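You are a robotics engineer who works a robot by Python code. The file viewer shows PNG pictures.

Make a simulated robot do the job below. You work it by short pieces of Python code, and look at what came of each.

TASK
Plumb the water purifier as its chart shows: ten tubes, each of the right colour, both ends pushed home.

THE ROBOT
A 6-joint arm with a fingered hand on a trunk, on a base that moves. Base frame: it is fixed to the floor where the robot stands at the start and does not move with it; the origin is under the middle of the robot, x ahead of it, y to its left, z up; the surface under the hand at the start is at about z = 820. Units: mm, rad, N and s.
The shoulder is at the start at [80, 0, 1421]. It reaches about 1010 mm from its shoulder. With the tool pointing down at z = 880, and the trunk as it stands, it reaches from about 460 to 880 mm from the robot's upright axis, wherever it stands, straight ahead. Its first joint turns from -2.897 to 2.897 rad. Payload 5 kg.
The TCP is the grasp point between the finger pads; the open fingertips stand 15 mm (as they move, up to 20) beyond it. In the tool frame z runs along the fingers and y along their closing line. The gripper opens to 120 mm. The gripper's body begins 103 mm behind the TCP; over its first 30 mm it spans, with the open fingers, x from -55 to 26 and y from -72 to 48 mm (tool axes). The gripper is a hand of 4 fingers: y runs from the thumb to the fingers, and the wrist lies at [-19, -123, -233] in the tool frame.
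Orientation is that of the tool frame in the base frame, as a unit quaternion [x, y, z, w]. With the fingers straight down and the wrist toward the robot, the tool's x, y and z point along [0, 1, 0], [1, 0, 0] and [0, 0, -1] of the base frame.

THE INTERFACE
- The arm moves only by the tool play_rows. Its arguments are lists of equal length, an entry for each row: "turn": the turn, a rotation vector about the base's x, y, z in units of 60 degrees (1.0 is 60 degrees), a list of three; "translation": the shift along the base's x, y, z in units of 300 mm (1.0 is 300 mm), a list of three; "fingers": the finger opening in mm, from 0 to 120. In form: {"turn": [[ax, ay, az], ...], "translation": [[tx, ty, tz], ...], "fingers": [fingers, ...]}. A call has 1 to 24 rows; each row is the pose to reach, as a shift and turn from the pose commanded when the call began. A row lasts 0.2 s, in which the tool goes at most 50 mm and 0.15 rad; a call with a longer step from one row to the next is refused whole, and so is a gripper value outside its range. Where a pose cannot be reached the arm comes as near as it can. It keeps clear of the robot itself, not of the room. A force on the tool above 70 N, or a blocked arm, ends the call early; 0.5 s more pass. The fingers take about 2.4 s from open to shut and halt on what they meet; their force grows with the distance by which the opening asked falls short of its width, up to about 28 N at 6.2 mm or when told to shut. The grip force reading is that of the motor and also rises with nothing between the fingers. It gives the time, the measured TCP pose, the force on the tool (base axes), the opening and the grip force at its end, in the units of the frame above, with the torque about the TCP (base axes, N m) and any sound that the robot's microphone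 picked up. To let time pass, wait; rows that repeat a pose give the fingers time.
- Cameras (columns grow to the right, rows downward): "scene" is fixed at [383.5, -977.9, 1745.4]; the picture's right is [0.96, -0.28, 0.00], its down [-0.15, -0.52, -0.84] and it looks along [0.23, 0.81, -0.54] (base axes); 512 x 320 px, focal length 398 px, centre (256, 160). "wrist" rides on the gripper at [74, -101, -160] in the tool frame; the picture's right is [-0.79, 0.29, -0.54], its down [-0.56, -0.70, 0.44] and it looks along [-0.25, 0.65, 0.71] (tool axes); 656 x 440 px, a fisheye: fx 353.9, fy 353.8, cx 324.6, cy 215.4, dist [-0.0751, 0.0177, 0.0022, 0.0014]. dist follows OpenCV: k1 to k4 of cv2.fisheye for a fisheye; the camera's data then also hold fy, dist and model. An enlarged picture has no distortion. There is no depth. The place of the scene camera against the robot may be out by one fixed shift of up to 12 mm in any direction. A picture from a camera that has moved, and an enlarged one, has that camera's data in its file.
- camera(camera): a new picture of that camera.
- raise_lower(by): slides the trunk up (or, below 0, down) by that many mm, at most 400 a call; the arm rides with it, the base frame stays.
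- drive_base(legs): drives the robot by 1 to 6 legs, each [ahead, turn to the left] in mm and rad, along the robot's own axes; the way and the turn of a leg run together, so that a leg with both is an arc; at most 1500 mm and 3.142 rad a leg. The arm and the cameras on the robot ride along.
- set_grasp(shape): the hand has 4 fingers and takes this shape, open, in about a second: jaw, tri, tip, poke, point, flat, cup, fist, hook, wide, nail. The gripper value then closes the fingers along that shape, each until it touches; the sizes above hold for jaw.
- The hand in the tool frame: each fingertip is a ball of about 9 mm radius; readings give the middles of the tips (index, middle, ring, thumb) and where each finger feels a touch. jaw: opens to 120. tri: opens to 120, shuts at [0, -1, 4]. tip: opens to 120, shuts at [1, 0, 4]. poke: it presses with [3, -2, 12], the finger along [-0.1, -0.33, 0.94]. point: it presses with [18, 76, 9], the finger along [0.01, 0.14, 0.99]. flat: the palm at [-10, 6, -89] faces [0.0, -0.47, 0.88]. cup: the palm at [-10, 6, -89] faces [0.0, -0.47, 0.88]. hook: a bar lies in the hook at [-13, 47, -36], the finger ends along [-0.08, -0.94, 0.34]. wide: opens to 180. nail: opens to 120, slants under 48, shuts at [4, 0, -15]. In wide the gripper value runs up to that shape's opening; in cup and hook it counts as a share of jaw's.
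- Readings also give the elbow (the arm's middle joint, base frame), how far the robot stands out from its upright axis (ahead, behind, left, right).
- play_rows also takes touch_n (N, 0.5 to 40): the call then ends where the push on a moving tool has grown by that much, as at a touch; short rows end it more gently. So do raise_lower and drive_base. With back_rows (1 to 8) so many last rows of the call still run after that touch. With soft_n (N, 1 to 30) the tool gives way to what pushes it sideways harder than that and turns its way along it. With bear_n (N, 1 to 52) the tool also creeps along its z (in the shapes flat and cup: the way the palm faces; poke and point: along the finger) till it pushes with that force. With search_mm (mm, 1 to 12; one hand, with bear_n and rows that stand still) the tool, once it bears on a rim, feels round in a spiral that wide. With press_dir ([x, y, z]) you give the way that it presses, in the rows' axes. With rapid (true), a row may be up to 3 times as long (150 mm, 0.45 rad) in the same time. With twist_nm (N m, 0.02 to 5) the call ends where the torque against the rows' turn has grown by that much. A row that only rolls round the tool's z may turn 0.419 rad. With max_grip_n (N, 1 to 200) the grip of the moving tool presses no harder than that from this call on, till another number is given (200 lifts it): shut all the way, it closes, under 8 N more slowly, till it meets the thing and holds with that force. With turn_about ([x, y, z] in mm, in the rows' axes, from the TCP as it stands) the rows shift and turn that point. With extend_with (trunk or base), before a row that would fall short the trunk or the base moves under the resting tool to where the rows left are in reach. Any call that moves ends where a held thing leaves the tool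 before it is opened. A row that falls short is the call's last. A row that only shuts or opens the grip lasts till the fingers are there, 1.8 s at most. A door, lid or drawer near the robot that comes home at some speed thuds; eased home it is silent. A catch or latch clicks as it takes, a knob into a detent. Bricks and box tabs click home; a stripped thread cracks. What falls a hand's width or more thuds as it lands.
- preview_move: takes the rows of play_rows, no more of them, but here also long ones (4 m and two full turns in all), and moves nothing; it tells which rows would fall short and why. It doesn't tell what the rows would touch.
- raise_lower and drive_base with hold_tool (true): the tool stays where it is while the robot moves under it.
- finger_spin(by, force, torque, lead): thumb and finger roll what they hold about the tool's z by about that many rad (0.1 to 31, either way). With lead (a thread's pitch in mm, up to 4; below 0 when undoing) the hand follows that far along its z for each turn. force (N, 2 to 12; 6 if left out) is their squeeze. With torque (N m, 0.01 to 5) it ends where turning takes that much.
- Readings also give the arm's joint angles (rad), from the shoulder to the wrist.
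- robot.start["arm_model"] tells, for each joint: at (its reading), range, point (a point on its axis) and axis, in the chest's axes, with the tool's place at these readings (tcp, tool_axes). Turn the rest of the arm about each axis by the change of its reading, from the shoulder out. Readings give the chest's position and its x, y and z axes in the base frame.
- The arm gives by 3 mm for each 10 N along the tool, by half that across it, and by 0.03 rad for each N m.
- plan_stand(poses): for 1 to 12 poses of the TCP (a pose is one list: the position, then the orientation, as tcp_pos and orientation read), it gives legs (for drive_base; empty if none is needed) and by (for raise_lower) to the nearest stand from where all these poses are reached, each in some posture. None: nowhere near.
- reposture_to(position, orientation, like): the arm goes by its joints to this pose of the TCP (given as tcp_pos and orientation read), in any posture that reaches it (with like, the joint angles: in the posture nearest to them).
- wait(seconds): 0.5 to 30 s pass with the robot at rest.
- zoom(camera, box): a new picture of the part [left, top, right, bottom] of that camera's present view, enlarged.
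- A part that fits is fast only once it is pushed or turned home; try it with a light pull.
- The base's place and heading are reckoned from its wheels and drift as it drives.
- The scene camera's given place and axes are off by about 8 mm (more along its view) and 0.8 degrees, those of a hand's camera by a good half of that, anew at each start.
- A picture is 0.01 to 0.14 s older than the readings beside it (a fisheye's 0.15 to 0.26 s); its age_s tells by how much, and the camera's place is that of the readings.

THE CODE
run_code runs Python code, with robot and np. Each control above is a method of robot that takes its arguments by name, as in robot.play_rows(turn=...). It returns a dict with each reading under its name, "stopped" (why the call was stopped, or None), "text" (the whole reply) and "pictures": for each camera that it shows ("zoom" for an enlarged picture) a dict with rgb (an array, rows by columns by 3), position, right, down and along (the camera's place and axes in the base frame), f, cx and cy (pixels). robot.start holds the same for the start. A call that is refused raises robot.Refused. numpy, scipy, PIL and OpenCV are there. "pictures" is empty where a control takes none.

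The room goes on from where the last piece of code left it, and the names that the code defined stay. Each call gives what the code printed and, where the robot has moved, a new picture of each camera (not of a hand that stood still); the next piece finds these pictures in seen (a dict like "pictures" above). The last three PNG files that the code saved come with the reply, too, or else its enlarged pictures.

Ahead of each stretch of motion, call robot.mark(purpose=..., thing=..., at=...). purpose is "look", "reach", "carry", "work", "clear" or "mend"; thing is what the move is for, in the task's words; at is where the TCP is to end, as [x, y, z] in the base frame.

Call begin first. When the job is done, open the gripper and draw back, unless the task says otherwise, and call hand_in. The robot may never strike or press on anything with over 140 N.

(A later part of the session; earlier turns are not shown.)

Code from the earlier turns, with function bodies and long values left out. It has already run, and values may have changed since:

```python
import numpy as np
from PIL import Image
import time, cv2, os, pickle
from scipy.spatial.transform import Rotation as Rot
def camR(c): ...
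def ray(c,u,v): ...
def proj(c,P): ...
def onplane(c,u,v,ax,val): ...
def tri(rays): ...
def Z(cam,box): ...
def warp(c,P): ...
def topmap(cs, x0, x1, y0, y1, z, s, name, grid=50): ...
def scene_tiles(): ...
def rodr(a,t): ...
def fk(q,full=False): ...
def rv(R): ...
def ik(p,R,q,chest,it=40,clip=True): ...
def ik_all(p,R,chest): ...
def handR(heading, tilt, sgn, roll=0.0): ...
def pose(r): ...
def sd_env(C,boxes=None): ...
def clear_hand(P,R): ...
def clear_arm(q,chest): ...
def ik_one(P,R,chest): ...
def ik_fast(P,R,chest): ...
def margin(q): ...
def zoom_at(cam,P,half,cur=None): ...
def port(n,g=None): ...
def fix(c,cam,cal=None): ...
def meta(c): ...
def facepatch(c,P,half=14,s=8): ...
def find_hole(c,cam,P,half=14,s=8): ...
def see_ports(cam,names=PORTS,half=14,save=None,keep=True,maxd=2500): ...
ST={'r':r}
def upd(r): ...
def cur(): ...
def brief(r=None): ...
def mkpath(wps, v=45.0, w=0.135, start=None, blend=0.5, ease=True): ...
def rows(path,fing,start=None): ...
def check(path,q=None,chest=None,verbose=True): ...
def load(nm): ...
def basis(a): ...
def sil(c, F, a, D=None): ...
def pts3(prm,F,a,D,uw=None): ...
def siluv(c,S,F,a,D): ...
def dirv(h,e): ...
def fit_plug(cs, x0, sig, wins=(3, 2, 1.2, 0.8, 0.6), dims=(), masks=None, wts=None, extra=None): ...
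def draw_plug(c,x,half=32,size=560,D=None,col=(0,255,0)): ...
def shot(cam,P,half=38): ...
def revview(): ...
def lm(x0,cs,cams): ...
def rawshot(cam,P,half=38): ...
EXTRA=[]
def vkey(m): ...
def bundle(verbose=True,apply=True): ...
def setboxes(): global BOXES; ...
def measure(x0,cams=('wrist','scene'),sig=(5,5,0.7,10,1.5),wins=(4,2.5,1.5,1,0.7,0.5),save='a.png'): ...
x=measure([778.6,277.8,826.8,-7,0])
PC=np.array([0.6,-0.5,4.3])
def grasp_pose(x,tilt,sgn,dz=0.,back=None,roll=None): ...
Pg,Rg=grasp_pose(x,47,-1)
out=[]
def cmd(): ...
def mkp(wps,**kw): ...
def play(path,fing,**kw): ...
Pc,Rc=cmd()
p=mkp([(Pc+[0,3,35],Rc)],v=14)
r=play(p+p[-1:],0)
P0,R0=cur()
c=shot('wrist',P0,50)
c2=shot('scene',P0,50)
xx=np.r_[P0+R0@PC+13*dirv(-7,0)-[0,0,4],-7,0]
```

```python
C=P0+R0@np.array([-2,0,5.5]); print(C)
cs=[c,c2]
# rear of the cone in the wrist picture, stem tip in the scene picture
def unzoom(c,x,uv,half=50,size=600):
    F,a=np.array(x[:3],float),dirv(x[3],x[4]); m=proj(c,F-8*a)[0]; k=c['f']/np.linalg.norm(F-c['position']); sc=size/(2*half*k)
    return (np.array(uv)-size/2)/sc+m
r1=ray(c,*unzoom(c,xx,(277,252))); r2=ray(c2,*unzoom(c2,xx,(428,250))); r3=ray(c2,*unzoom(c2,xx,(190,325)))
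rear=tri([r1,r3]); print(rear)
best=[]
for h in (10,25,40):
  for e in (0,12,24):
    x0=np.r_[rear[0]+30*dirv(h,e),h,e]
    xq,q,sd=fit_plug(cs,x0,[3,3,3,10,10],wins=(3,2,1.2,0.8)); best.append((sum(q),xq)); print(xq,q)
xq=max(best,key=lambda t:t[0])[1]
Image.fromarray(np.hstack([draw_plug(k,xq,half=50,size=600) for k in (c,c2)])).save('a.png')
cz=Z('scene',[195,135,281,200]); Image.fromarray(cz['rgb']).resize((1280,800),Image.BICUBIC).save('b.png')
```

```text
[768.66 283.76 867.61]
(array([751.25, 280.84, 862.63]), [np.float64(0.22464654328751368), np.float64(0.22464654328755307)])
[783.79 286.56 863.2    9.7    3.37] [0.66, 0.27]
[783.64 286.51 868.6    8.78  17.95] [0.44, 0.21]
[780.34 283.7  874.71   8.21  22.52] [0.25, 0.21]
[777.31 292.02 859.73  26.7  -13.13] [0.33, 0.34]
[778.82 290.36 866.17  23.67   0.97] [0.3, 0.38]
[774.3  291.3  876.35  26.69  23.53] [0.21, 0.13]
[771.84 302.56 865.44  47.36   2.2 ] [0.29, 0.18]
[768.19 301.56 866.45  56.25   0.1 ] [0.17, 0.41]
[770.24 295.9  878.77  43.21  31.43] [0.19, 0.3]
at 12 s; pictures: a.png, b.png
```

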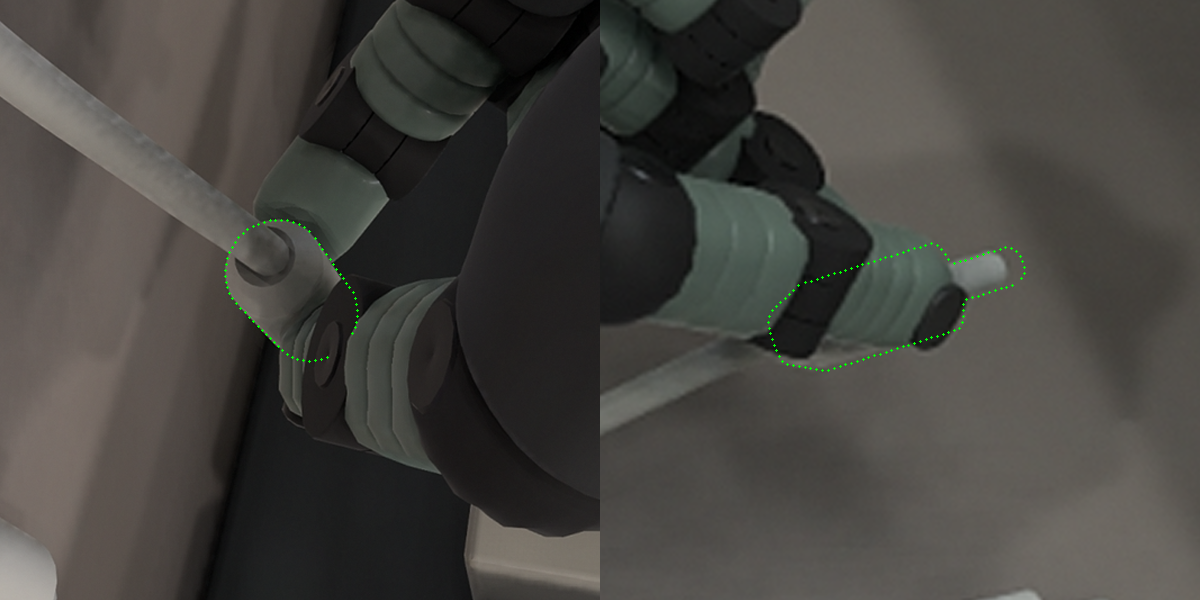

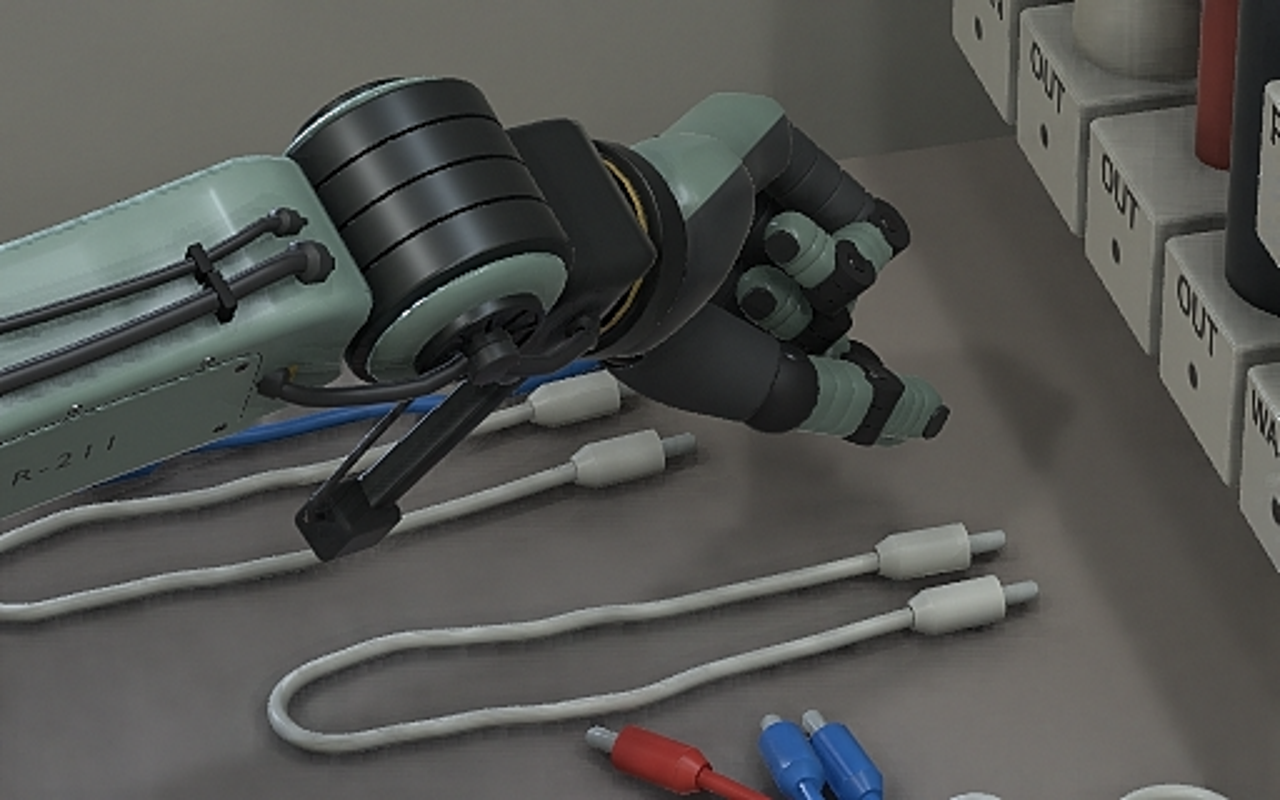

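```python
r=upd(robot.wait(seconds=0.5)); brief(); P0,R0=cur()
czf=fix(cz,'scene')
def ontool(c,uv,ax,val):
    o,d=ray(c,*uv); o=R0.T@(o-P0); d=R0.T@d; return o+d*(val-o[ax])/d[ax]
for nm,uv,tx in [('ringDIP',(853,268),-36),('ringPIP',(886,222),-42),('ringtip',(795,245),-33),('midDIP',(828,310),-12),('cam',(345,520),74)]:
    print(nm,ontool(czf,np.array(uv)/2.5,0,tx))
camw=fix(robot.camera(camera='wrist')['pictures']['wrist'],'wrist'); print(R0.T@(camw['position']-P0),proj(czf,camw['position'])*2.5)
ss=[fix(c,'scene') for c in scene_tiles()]
topmap(ss,480,860,100,450,827,2.4,'b.png');
```

```text
t 12.6 stop None tcp [763.5, 284.3, 869.9] F [0.7, -0.5, 0.6] T [-0.02, 0.01, 0.02] gap 0.0 grip 22.4 q [-0.33  0.41  1.19  0.54 -0.67 -1.64] chest 1421.6
    mean force: [-0.13, -0.07, -0.14]
    fingertips: [[2.7, 6.8, 4.8], [-11.7, -5.1, -58.0], [-33.0, -8.2, -68.3], [-1.5, -6.8, 3.3]]
ringDIP [-36.    -4.41 -51.84]
ringPIP [-42.    28.23 -36.07]
ringtip [-33.    -9.13 -75.34]
midDIP [-12.    12.29 -36.5 ]
cam [  74.   -118.09 -176.83]
[  77.85 -107.16 -156.43] [[386.84 538.22]]
at 13 s; pictures: scene, wrist, b.png
```

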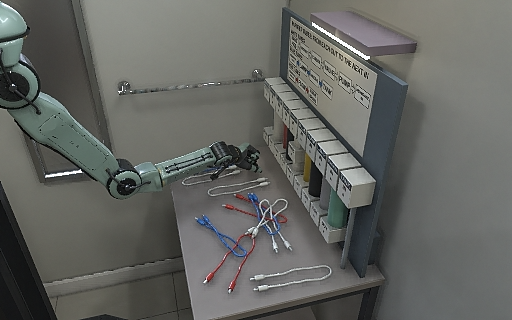

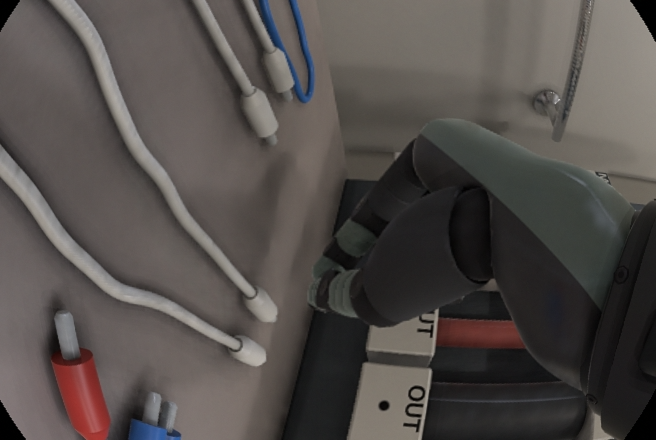

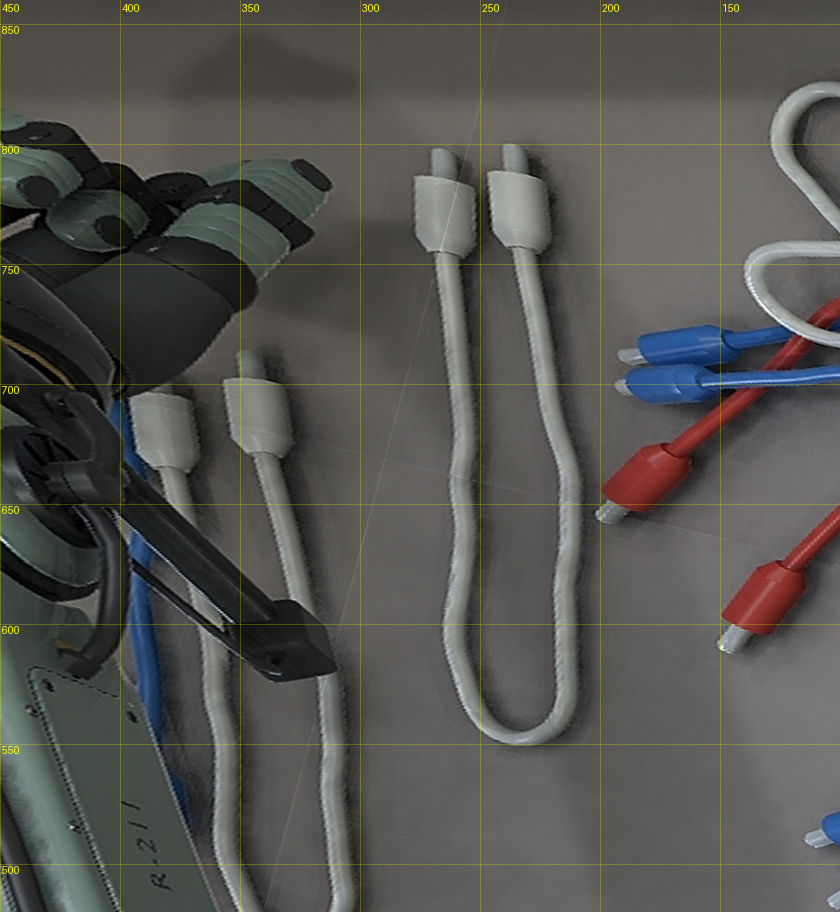

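```python
EXTRA.append(lambda g,cal,zp:(zp-828.6)/0.7); bundle()
xa=measure([786,265,828,3,0],save='a.png'); xb=measure([788,235,828,7,0],save='b.png')
```

```text
{'x': 844.3282, 'y': 147.3114, 'z': 1009.345, 'dy': 76.4875, 'dz': 99.3271, 'yaw': 0.0031} sd [1.29 1.15 0.92 0.22 0.28] zplug 828.5+-0.7
wrist [-4.82  4.24 -5.4 ] [ 0.16  0.24 -0.19]
scene [ 6.96 -7.   -5.81] [-0.11 -0.07 -0.66]
sd wrist [0.86 0.56 0.89] [0.15 0.07 0.09] cost 8.7 n 39 maxres 0.07 lm [0.2  0.06 0.22 0.24 0.14 0.15 0.14 0.08 0.2  0.1  0.13 0.19 0.22 0.1  0.09 0.14 0.1 ]
[[-0.02 -0.    0.    0.01  0.   -0.  ]
 [ 0.09 -0.16 -0.14 -0.   -0.09 -0.01]
 [ 0.01  0.02 -0.01 -0.01  0.    0.  ]]
plug [783.15 265.47 827.37   2.53  -1.03] [0.74, 0.92] sd [0.08 0.08 0.07 0.25 0.22]
plug [785.16 235.46 827.19   5.79  -0.9 ] [0.76, 0.92] sd [0.08 0.07 0.06 0.23 0.22]
at 13 s; pictures: a.png, b.png
```

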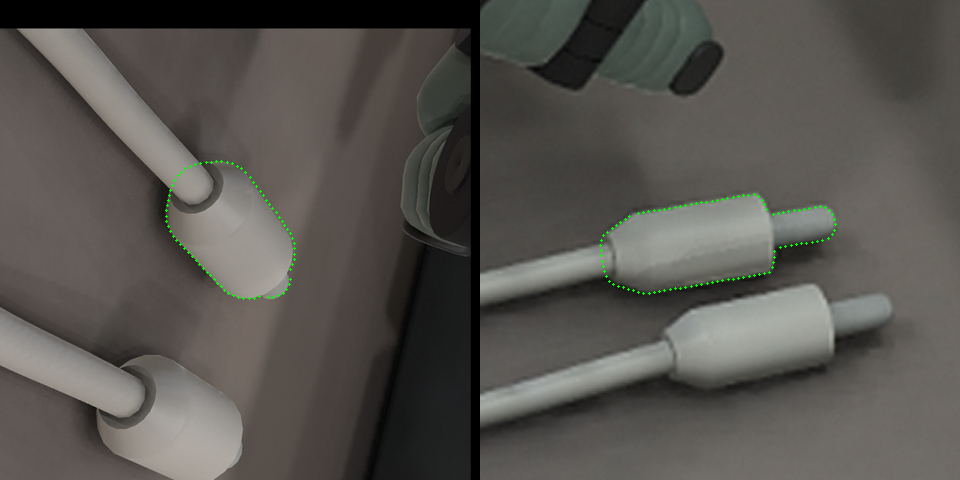

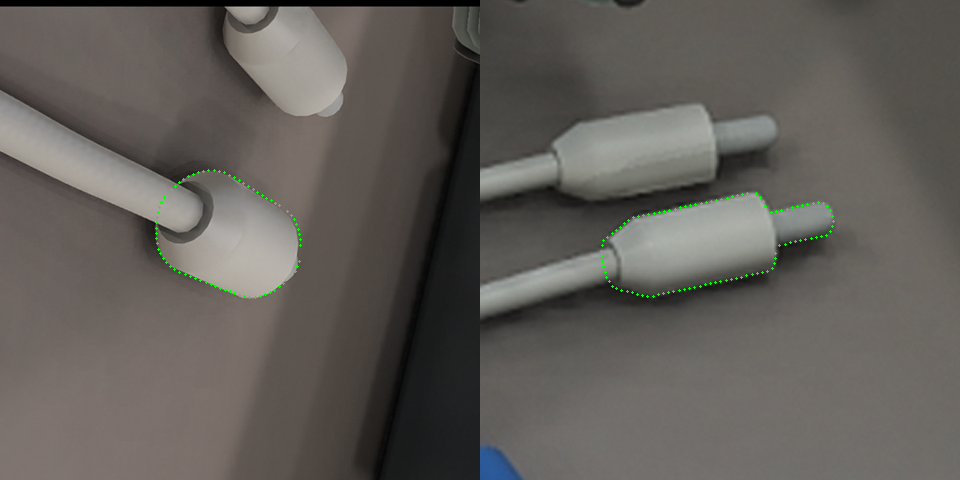

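```python
EXTRA[0]=lambda g,cal,zp:(zp-828.0)/1.0
def tipsW(r=None):
    r=r or ST['r']; P,R=pose(r); return np.array(r['fingertips'])[[0,3]]@R.T+P
def inplug(x,Pts):
    a=dirv(x[3],x[4]); l=np.cross([0,0,1],a); l/=np.linalg.norm(l); u=np.cross(a,l); return (np.atleast_2d(Pts)-x[:3])@np.c_[a,l,u]
def showtips(x):
    r=ST['r'];P,R=cur(); print('  tips (fwd,left,up)',inplug(x,tipsW()).ravel(),'touch',[None if t is None else inplug(x,R@t+P)[0] for t in (r.get('touch') or [None]*4)[::3]])
x=xa; Pg,Rg=grasp_pose(x,38,-1,back=15,roll=3.5); lf=np.cross([0,0,1],dirv(x[3],0))
robot.mark(purpose='mend',thing='white tube end',at=(Pg+[0,0,4]).round().tolist())
p=mkp([(Pg+[0,0,32]+3*lf,Rg),(Pg+[0,0,19]+3*lf,Rg)],v=10,w=0.06); check(p)
r=play(p+p[-1:],22); brief(); showtips(x)
r=play([(Pg+[0,0,h]+l*lf,Rg) for h,l in ((15,3),(12,2.5),(9,1.5),(7,0.5),(5,0),(3,0),(1,0),(-1,0))],22,touch_n=3.5); brief(); showtips(x)
def pics(x,half=45,name='a.png',cams=('wrist','scene')):
    cs=[shot(k,np.array(x[:3])-8*dirv(x[3],x[4]),half) for k in cams]
    Image.fromarray(np.hstack([draw_plug(k,x,half=half,size=600) for k in cs])).save(name); return cs
pics(x);
```

```text
rows 8 bad [] margin 0.96 jump 0.06 |q6|min 0.68 hand 32 (7, 0) arm 146 qend [-0.22  0.53  1.    0.76 -0.9  -1.89]
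t 14.6 stop None tcp [766.8, 268.0, 849.3] F [0.7, -0.2, -0.2] T [0.04, 0.02, -0.02] gap 20.0 grip 0.0 q [-0.22  0.54  0.99  0.78 -0.9  -1.91] chest 1421.6
    fingertips: [[1.3, 19.4, 5.5], [-11.1, -3.9, -56.9], [-33.4, -8.5, -65.2], [0.3, -21.5, 3.2]]
    joints allow a turn about the tool's z of: [0.873, -1.222]
  tips (fwd,left,up) [-14.32  22.97  17.86 -14.67 -18.01  17.52] touch [None, None]
t 16.5 stop stopped in row 7: the force on the tool changed by as much as was asked; the commanded pose now lies on the row's line, as far along as the tool got tcp [766.5, 264.8, 836.2] F [0.1, 0.5, 1.2] T [-0.01, 0.0, 0.04] gap 23.0 grip 0.1 q [-0.22  0.55  0.94  0.8  -0.88 -1.95] chest 1421.6
    fingertips: [[1.3, 19.4, 5.5], [-11.1, -3.9, -56.9], [-33.4, -8.5, -65.2], [-0.1, -21.3, 3.0]]
    touch: [-, -, -, [4.4, -24.9, 14.9]]
    joints allow a turn about the tool's z of: [0.873, -1.047]
    stopped in row 7: the force on the tool changed by as much as was asked; the commanded pose now lies on the row's line, as far along as the tool got
  tips (fwd,left,up) [-14.55  19.78   4.7  -14.67 -21.02   4.89] touch [None, array([-10.65, -23.8 ,  -7.4 ])]
at 17 s; pictures: scene, wrist, a.png
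```

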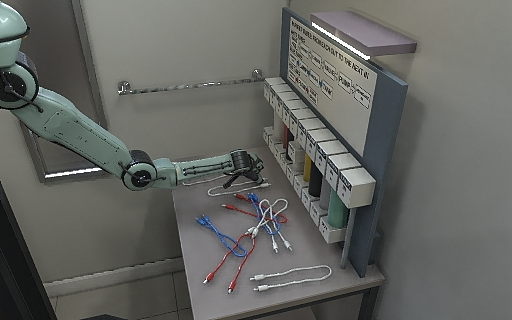

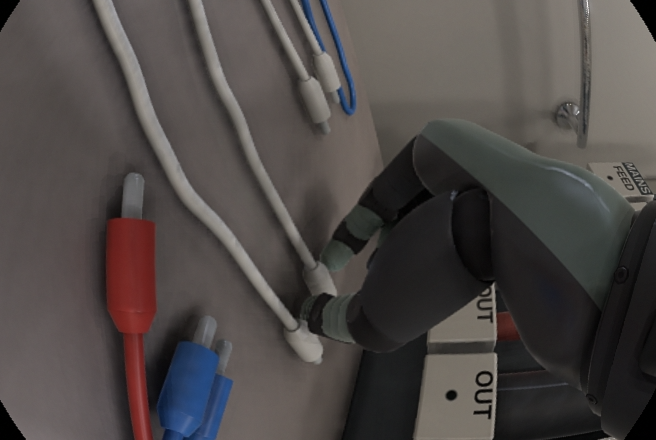

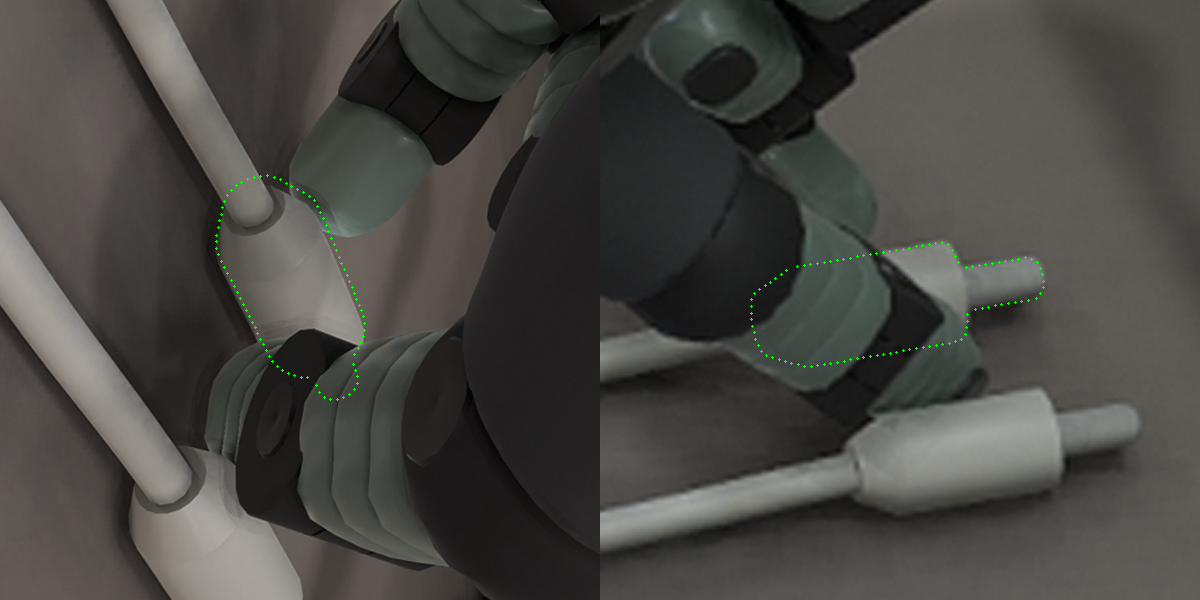

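```python
r=play([cmd()]*2,0,max_grip_n=5,bear_n=3,press_dir=[0,0,-1]); brief(); showtips(x)
pics(x,half=32);
```

```text
t 18.5 stop None tcp [766.4, 264.7, 835.7] F [0.4, 0.9, 3.1] T [0.01, 0.02, 0.02] gap 8.7 grip 5.2 q [-0.22  0.55  0.93  0.81 -0.87 -1.96] chest 1420.4
    mean force: [-0.52, -0.07, 3.11]
    fingertips: [[2.6, 13.4, 5.1], [-10.2, -3.8, -64.6], [-33.2, -6.3, -74.5], [-0.7, -15.2, 2.6]]
    touch: [[3.3, 6.5, 7.6], -, -, [0.9, -9.2, 7.1]]
    joints allow a turn about the tool's z of: [0.873, -1.047]
  tips (fwd,left,up) [-15.83  13.72   3.31 -14.63 -15.08   5.46] touch [array([-14.75,   6.99,   0.49]), array([-13.09,  -8.79,   1.36])]
at 18 s; pictures: scene, wrist, a.png
```

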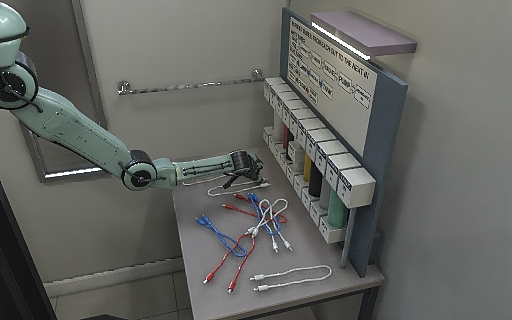

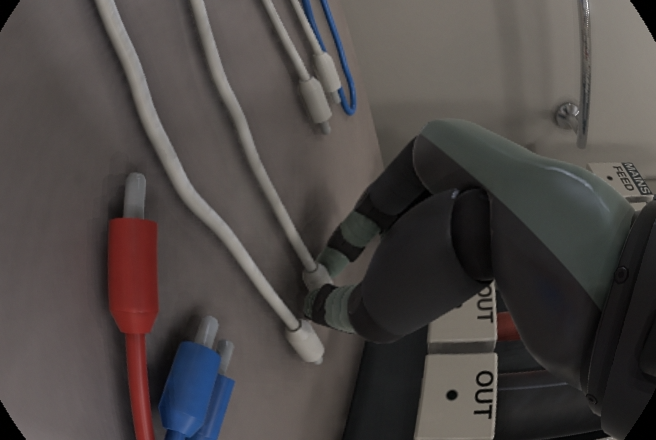

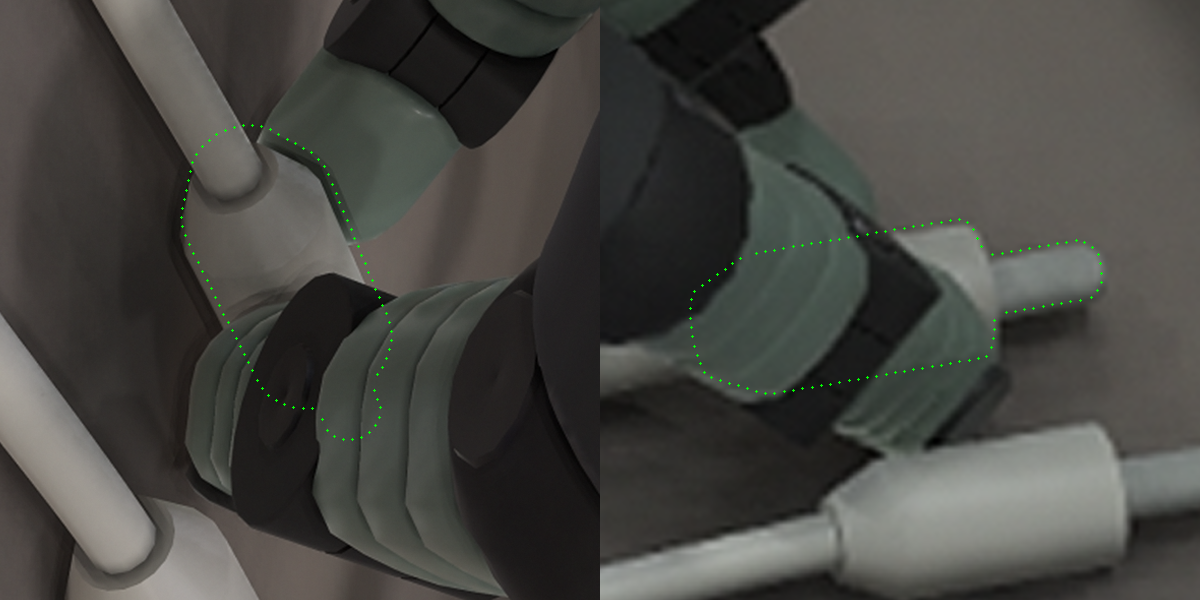

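```python
def tl():
    r=ST['r']; t=r.get('touch') or [None]*4; print('   idx',r['fingertips'][0],'thb',r['fingertips'][3],'touch',t[0],t[3],'gap',r['finger_gap'],'grip',r['grasp_force'])
robot.mark(purpose='carry',thing='white tube end',at=[766,265,850])
Pc,Rc=cmd()
r=play([(Pc+[0,0,4],Rc),(Pc+[0,0,8],Rc),(Pc+[0,0,10],Rc)],0,max_grip_n=9); tl()
r=play([(Pc+[0,0,12],Rc),(Pc+[0,0,14],Rc),(Pc+[0,0,14],Rc)],0,max_grip_n=13); tl()
r=upd(robot.wait(seconds=1)); tl(); brief()
P0,R0=cur(); xx=np.array(x)+np.r_[P0-[766.4,264.7,835.7],0,0]
pics(xx,half=32);
```

```text
idx [2.6, 13.4, 5.1] thb [-0.4, -16.5, 4.4] touch [3.9, 6.1, 5.1] [1.8, -8.1, 5.3] gap 8.1 grip 4.1
   idx [2.5, 11.4, 4.6] thb [0.5, -14.9, 3.7] touch [4.6, 5.7, 6.6] [1.9, -8.2, 6.3] gap 6.6 grip 6.1
   idx [2.5, 11.4, 4.6] thb [0.5, -14.9, 3.7] touch [4.4, 6.1, 7.5] [1.7, -7.5, 5.7] gap 6.6 grip 5.7
t 21.2 stop None tcp [765.7, 265.8, 848.1] F [-0.2, -0.6, 0.3] T [-0.02, 0.0, 0.03] gap 6.6 grip 5.7 q [-0.22  0.53  0.99  0.78 -0.91 -1.92] chest 1421.3
    mean force: [0.09, 0.01, -0.17]
    fingertips: [[2.5, 11.4, 4.6], [-11.2, -3.1, -68.1], [-33.0, -5.3, -76.8], [0.5, -14.9, 3.7]]
    touch: [[4.4, 6.1, 7.5], -, -, [1.7, -7.5, 5.7]]
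at 21 s; pictures: scene, wrist, a.png
```

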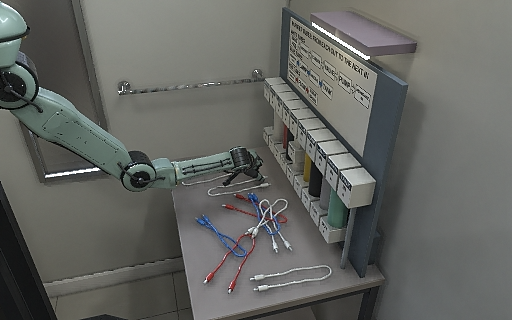

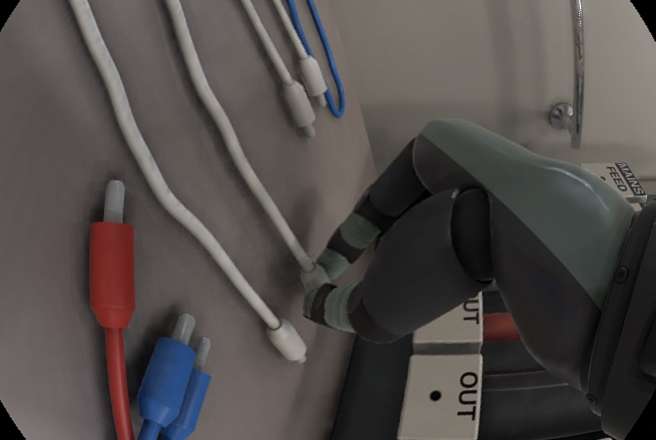

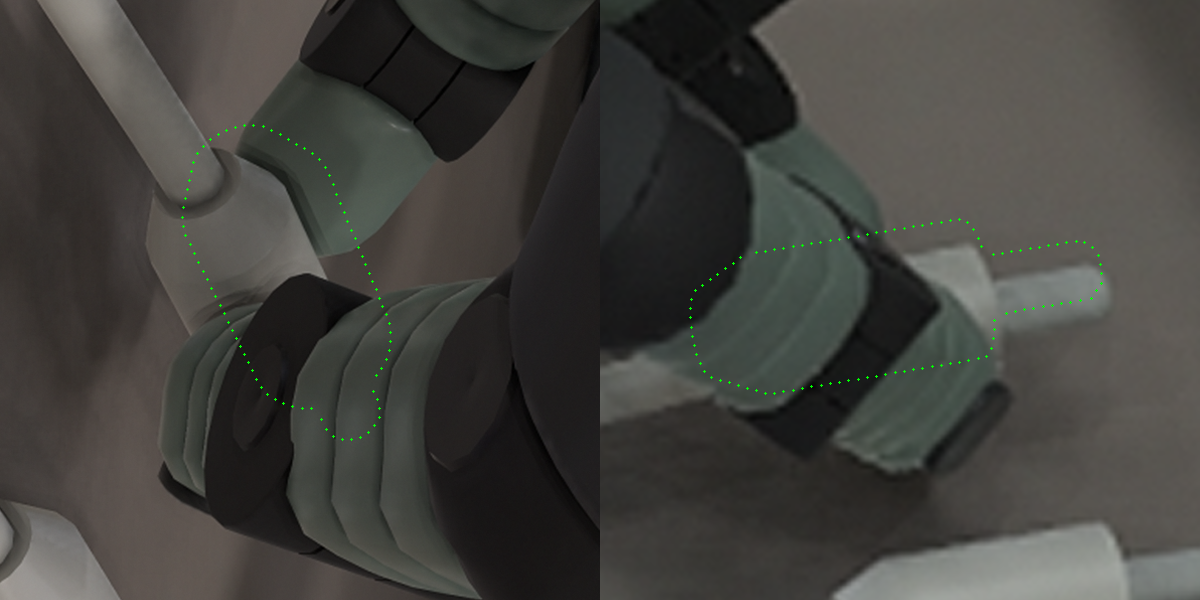

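```python
robot.mark(purpose='mend',thing='white tube end',at=[766,265,838])
r=play([(Pc+[0,0,8],Rc),(Pc+[0,0,3.5],Rc),(Pc+[0,0,3],Rc)],0)
r=play([(Pc+[0,0,3],Rc),(Pc+[0,0,12],Rc),(Pc+[0,0,25],Rc),(Pc+[0,0,32],Rc)],[21,21,21,21]); brief()
r=upd(robot.set_grasp(shape='nail')); brief()
r=play([cmd()]*3,25); brief()
r=upd(robot.wait(seconds=0.5)); tl()
P0,R0=cur()
c=shot('wrist',P0+R0@[0,0,-15],50); c2=shot('scene',P0+R0@[0,0,-15],70)
Image.fromarray(c['rgb']).save('a.png'); Image.fromarray(c2['rgb']).resize((1280,800),Image.BICUBIC).save('b.png')
```

```text
t 24.1 stop None tcp [767.1, 264.5, 865.3] F [-0.2, 0.2, 0.0] T [-0.04, -0.01, 0.04] gap 18.9 grip 0.0 q [-0.22  0.53  1.04  0.75 -0.95 -1.87] chest 1421.3
    fingertips: [[1.3, 20.6, 5.2], [-12.7, -4.3, -55.4], [-33.0, -8.0, -66.2], [0.2, -20.8, 4.0]]
    joints allow a turn about the tool's z of: [0.873, -1.396]
t 25.0 stop None tcp [767.3, 264.5, 865.3] F [0.1, -0.3, 0.1] T [0.0, -0.03, -0.03] gap 108.1 grip 0.1 q [-0.22  0.53  1.04  0.75 -0.95 -1.87] chest 1421.3
    fingertips: [[0.2, 68.6, 2.8], [-12.7, -4.3, -55.4], [-33.0, -8.0, -66.2], [0.5, -67.9, 3.1]]
t 27.4 stop None tcp [767.3, 264.5, 865.2] F [0.0, -0.5, 0.0] T [-0.01, 0.01, -0.02] gap 26.3 grip 0.0 q [-0.22  0.53  1.04  0.75 -0.95 -1.87] chest 1421.3
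    mean force: [-0.1, 0.07, 0.05]
    fingertips: [[3.4, 22.7, -15.3], [-12.0, -3.3, -54.5], [-33.1, -8.4, -64.7], [2.9, -23.0, -15.4]]
    joints allow a turn about the tool's z of: [0.873, -1.396]
   idx [3.4, 22.7, -15.3] thb [3.5, -21.7, -16.0] touch None None gap 26.0 grip 0.1
at 28 s; pictures: scene, wrist, a.png, b.png
```

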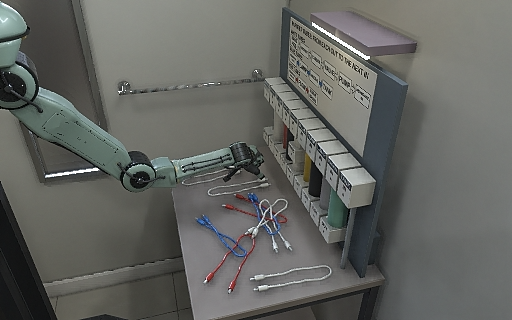

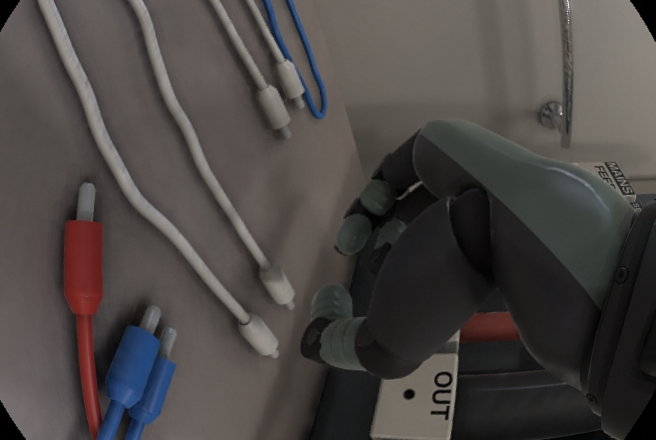

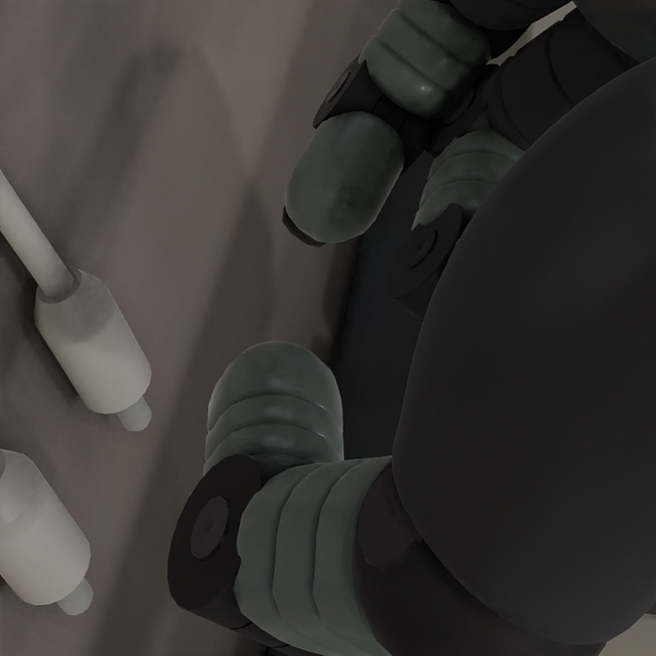

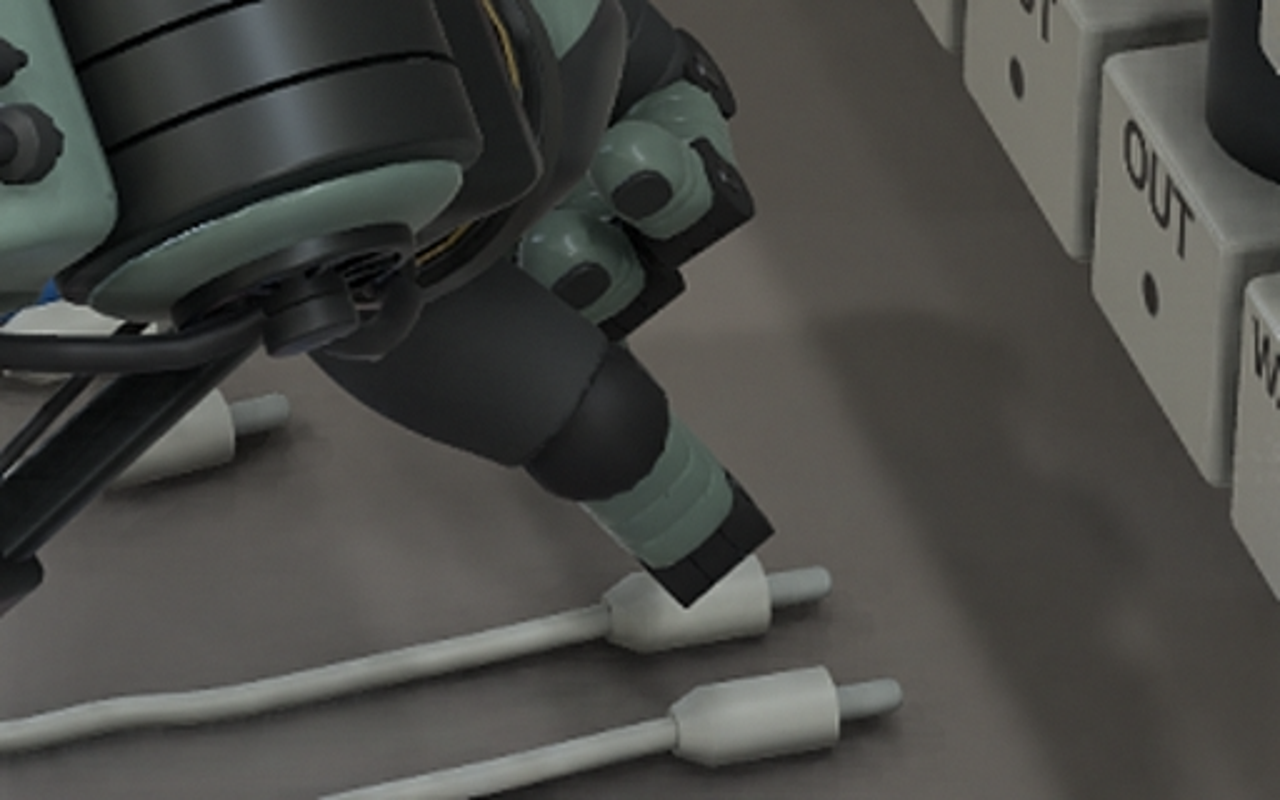

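```python
xa=measure([783,265,827.3,3,0],save='b.png')
x=xa; Pg,Rg=grasp_pose(x,50,-1,back=15,roll=2.); lf=np.cross([0,0,1],dirv(x[3],0))
robot.mark(purpose='mend',thing='white tube end',at=(Pg+[0,0,4]).round().tolist())
r=upd(robot.set_grasp(shape='tip'))
p=mkp([(Pg+[0,0,22]+1*lf,Rg)],v=8,w=0.06); check(p)
r=play(p+p[-1:],list(np.linspace(70,22,len(p)))+[22]); brief(); showtips(x)
```

```text
plug [784.21 264.52 828.13   1.27   1.14] [0.46, 0.75] sd [0.12 0.13 0.11 0.38 0.35]
rows 6 bad [] margin 0.97 jump 0.06 |q6|min 0.72 hand 31 (5, 0) arm 138 qend [-0.25  0.42  1.11  0.79 -0.72 -2.03]
t 30.8 stop None tcp [765.9, 267.1, 850.6] F [0.3, 0.9, 0.4] T [-0.01, -0.01, 0.01] gap 25.4 grip 0.9 q [-0.25  0.42  1.1   0.78 -0.71 -2.02] chest 1421.3
    fingertips: [[0.6, 17.9, 5.3], [-11.0, -3.8, -56.3], [-33.4, -7.4, -65.8], [-0.2, -24.4, 3.0]]
    joints allow a turn about the tool's z of: [0.698, -2.269]
  tips (fwd,left,up) [-14.15  21.    19.51 -15.52 -21.34  20.13] touch [None, None]
at 31 s; pictures: scene, wrist, b.png
```

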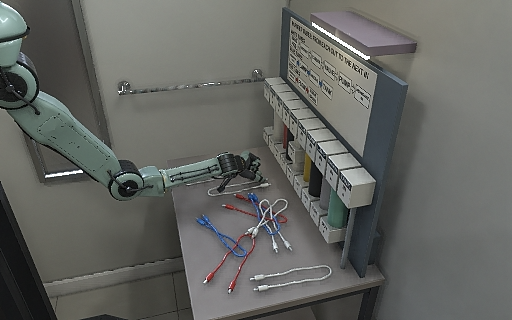

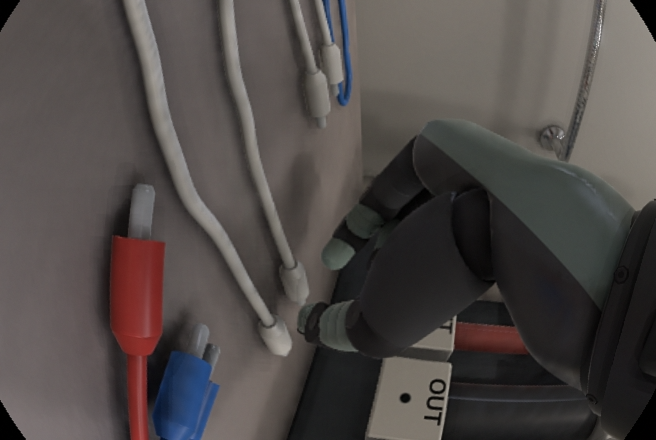

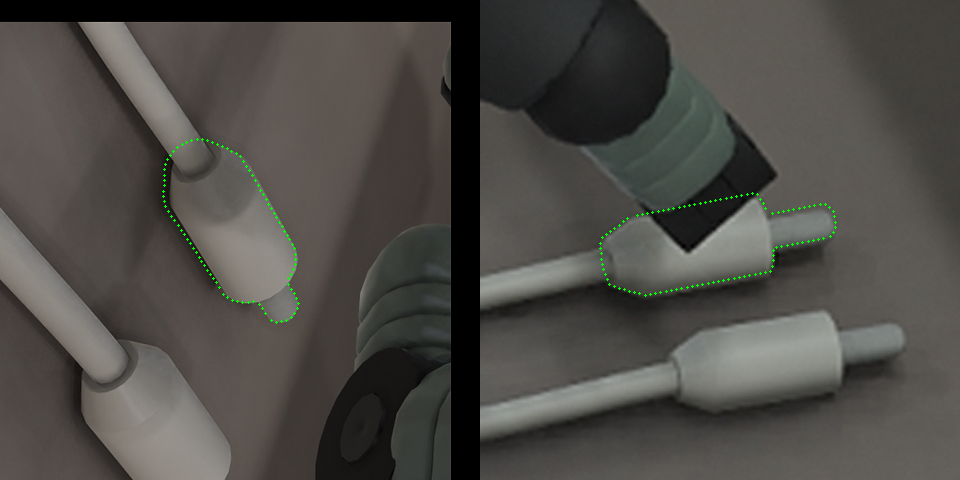

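```python
x=np.array([784.0,264.8,827.3,1.5,0]); Pg,Rg=grasp_pose(x,50,-1,back=15,roll=2.)
r=play([(Pg+[0,0,h],Rg) for h in (15,11,8,5.5,3,1,-1)],22,touch_n=3.); brief(); showtips(x)
r=play([cmd()]*2,0,max_grip_n=5,bear_n=4,press_dir=[0,0,-1]); brief(); showtips(x); tl()
pics(x,half=32);
```

```text
t 32.7 stop stopped in row 7: the force on the tool changed by as much as was asked; the commanded pose now lies on the row's line, as far along as the tool got tcp [766.6, 265.5, 833.3] F [0.0, 0.0, 1.8] T [-0.05, -0.01, 0.03] gap 22.3 grip 0.1 q [-0.25  0.44  1.03  0.85 -0.68 -2.1 ] chest 1421.3
    fingertips: [[1.6, 20.3, 5.1], [-10.9, -3.6, -55.0], [-33.2, -7.7, -65.4], [-1.1, -21.4, 2.5]]
    touch: [-, -, -, [3.5, -25.6, 12.5]]
    joints allow a turn about the tool's z of: [0.698, -2.094]
    stopped in row 7: the force on the tool changed by as much as was asked; the commanded pose now lies on the row's line, as far along as the tool got
  tips (fwd,left,up) [-14.56  21.6    2.16 -14.7  -20.2    4.52] touch [None, array([-10.02, -24.06,  -5.58])]
t 34.4 stop None tcp [766.3, 265.8, 833.8] F [0.3, 0.7, 4.0] T [0.07, -0.01, 0.03] gap 8.3 grip 5.0 q [-0.25  0.44  1.03  0.86 -0.68 -2.11] chest 1421.3
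    mean force: [-0.26, 0.43, 4.0]
    fingertips: [[2.7, 13.4, 5.2], [-11.6, -4.7, -65.1], [-33.6, -7.9, -72.9], [0.1, -16.3, 2.9]]
    touch: [[4.0, 10.3, 10.6], -, -, [0.2, -8.1, 5.0]]
    joints allow a turn about the tool's z of: [0.524, -1.92]
  tips (fwd,left,up) [-15.47  15.06   1.59 -15.48 -14.75   3.94] touch [array([-12.17,  12.14,  -3.  ]), array([-13.96,  -6.5 ,   2.82])]
   idx [2.7, 13.4, 5.2] thb [0.1, -16.3, 2.9] touch [4.0, 10.3, 10.6] [0.2, -8.1, 5.0] gap 8.3 grip 5.0
at 34 s; pictures: scene, wrist, a.png
```

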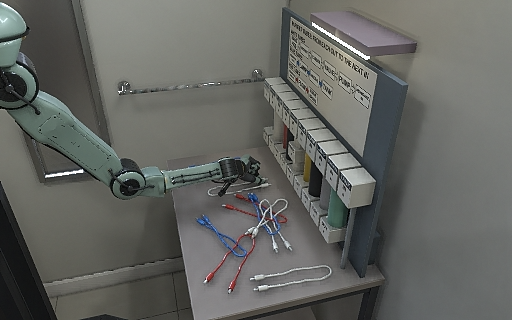

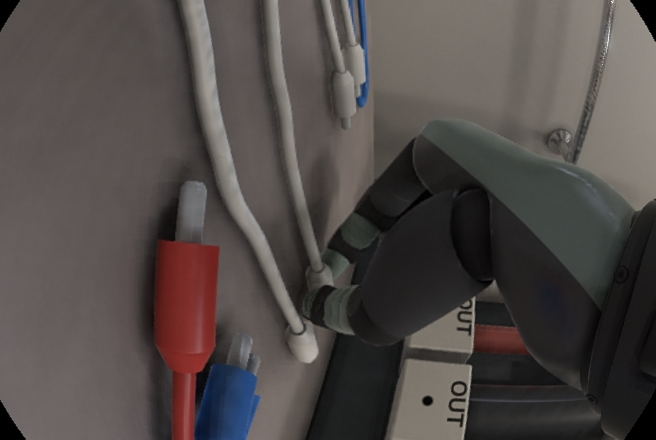

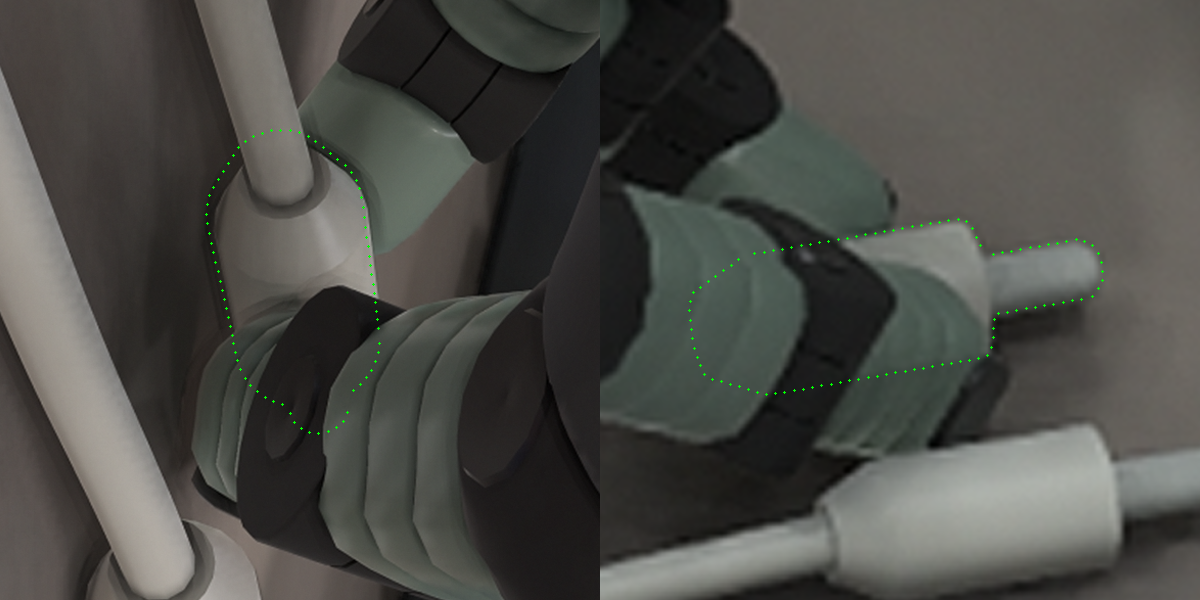

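```python
robot.mark(purpose='carry',thing='white tube end',at=[766,266,850])
Pc,Rc=cmd()
r=play([(Pc+[0,0,3],Rc),(Pc+[0,0,7],Rc),(Pc+[0,0,11],Rc)],0); tl()
r=play([(Pc+[0,0,13],Rc),(Pc+[0,0,15],Rc),(Pc+[0,0,16],Rc),(Pc+[0,0,16],Rc)],0,max_grip_n=10); tl()
P0,R0=cur(); xx=np.array(x)+np.r_[P0-Pc,0,0]
pics(xx,half=32);
```

```text
idx [0.9, 13.4, 5.9] thb [-0.2, -17.5, 4.1] touch [3.4, 6.7, 5.7] [1.7, -8.0, 5.2] gap 7.8 grip 3.4
   idx [3.2, 12.3, 4.1] thb [0.2, -16.8, 3.6] touch [3.3, 6.8, 6.0] [2.2, -9.7, 5.2] gap 8.9 grip 4.9
at 36 s; pictures: scene, wrist, a.png
```

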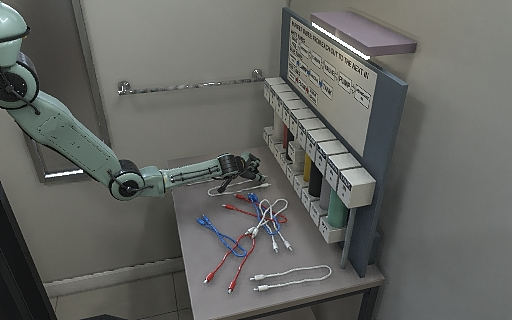

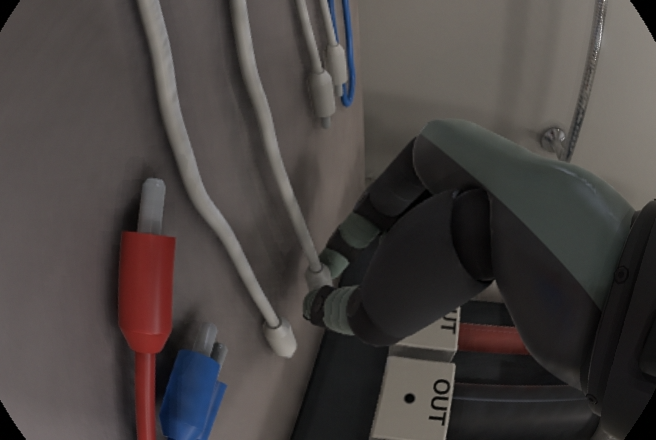

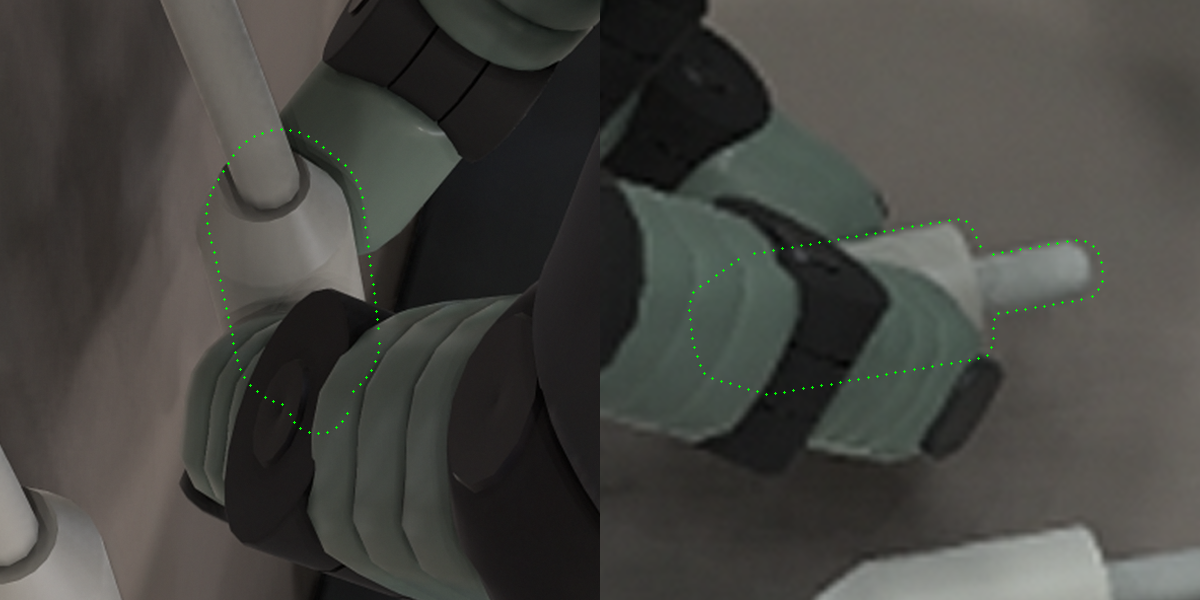

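```python
for g,h in ((16,20),(22,24)):
    r=play([(Pc+[0,0,h-2],Rc),(Pc+[0,0,h],Rc),(Pc+[0,0,h],Rc)],0,max_grip_n=g); tl()
P0,R0=cur(); xx=np.array(x)+np.r_[P0-Pc,0,0]
pics(xx,half=32);
```

```text
idx [1.9, 11.5, 4.9] thb [0.0, -15.7, 2.5] touch [2.1, 6.2, 6.0] [2.2, -7.6, 4.9] gap 8.2 grip 6.9
   idx [1.9, 11.5, 4.9] thb [0.0, -15.7, 2.5] touch [2.3, 5.5, 5.3] [0.9, -8.1, 5.0] gap 7.0 grip 9.8
at 38 s; pictures: scene, wrist, a.png
```

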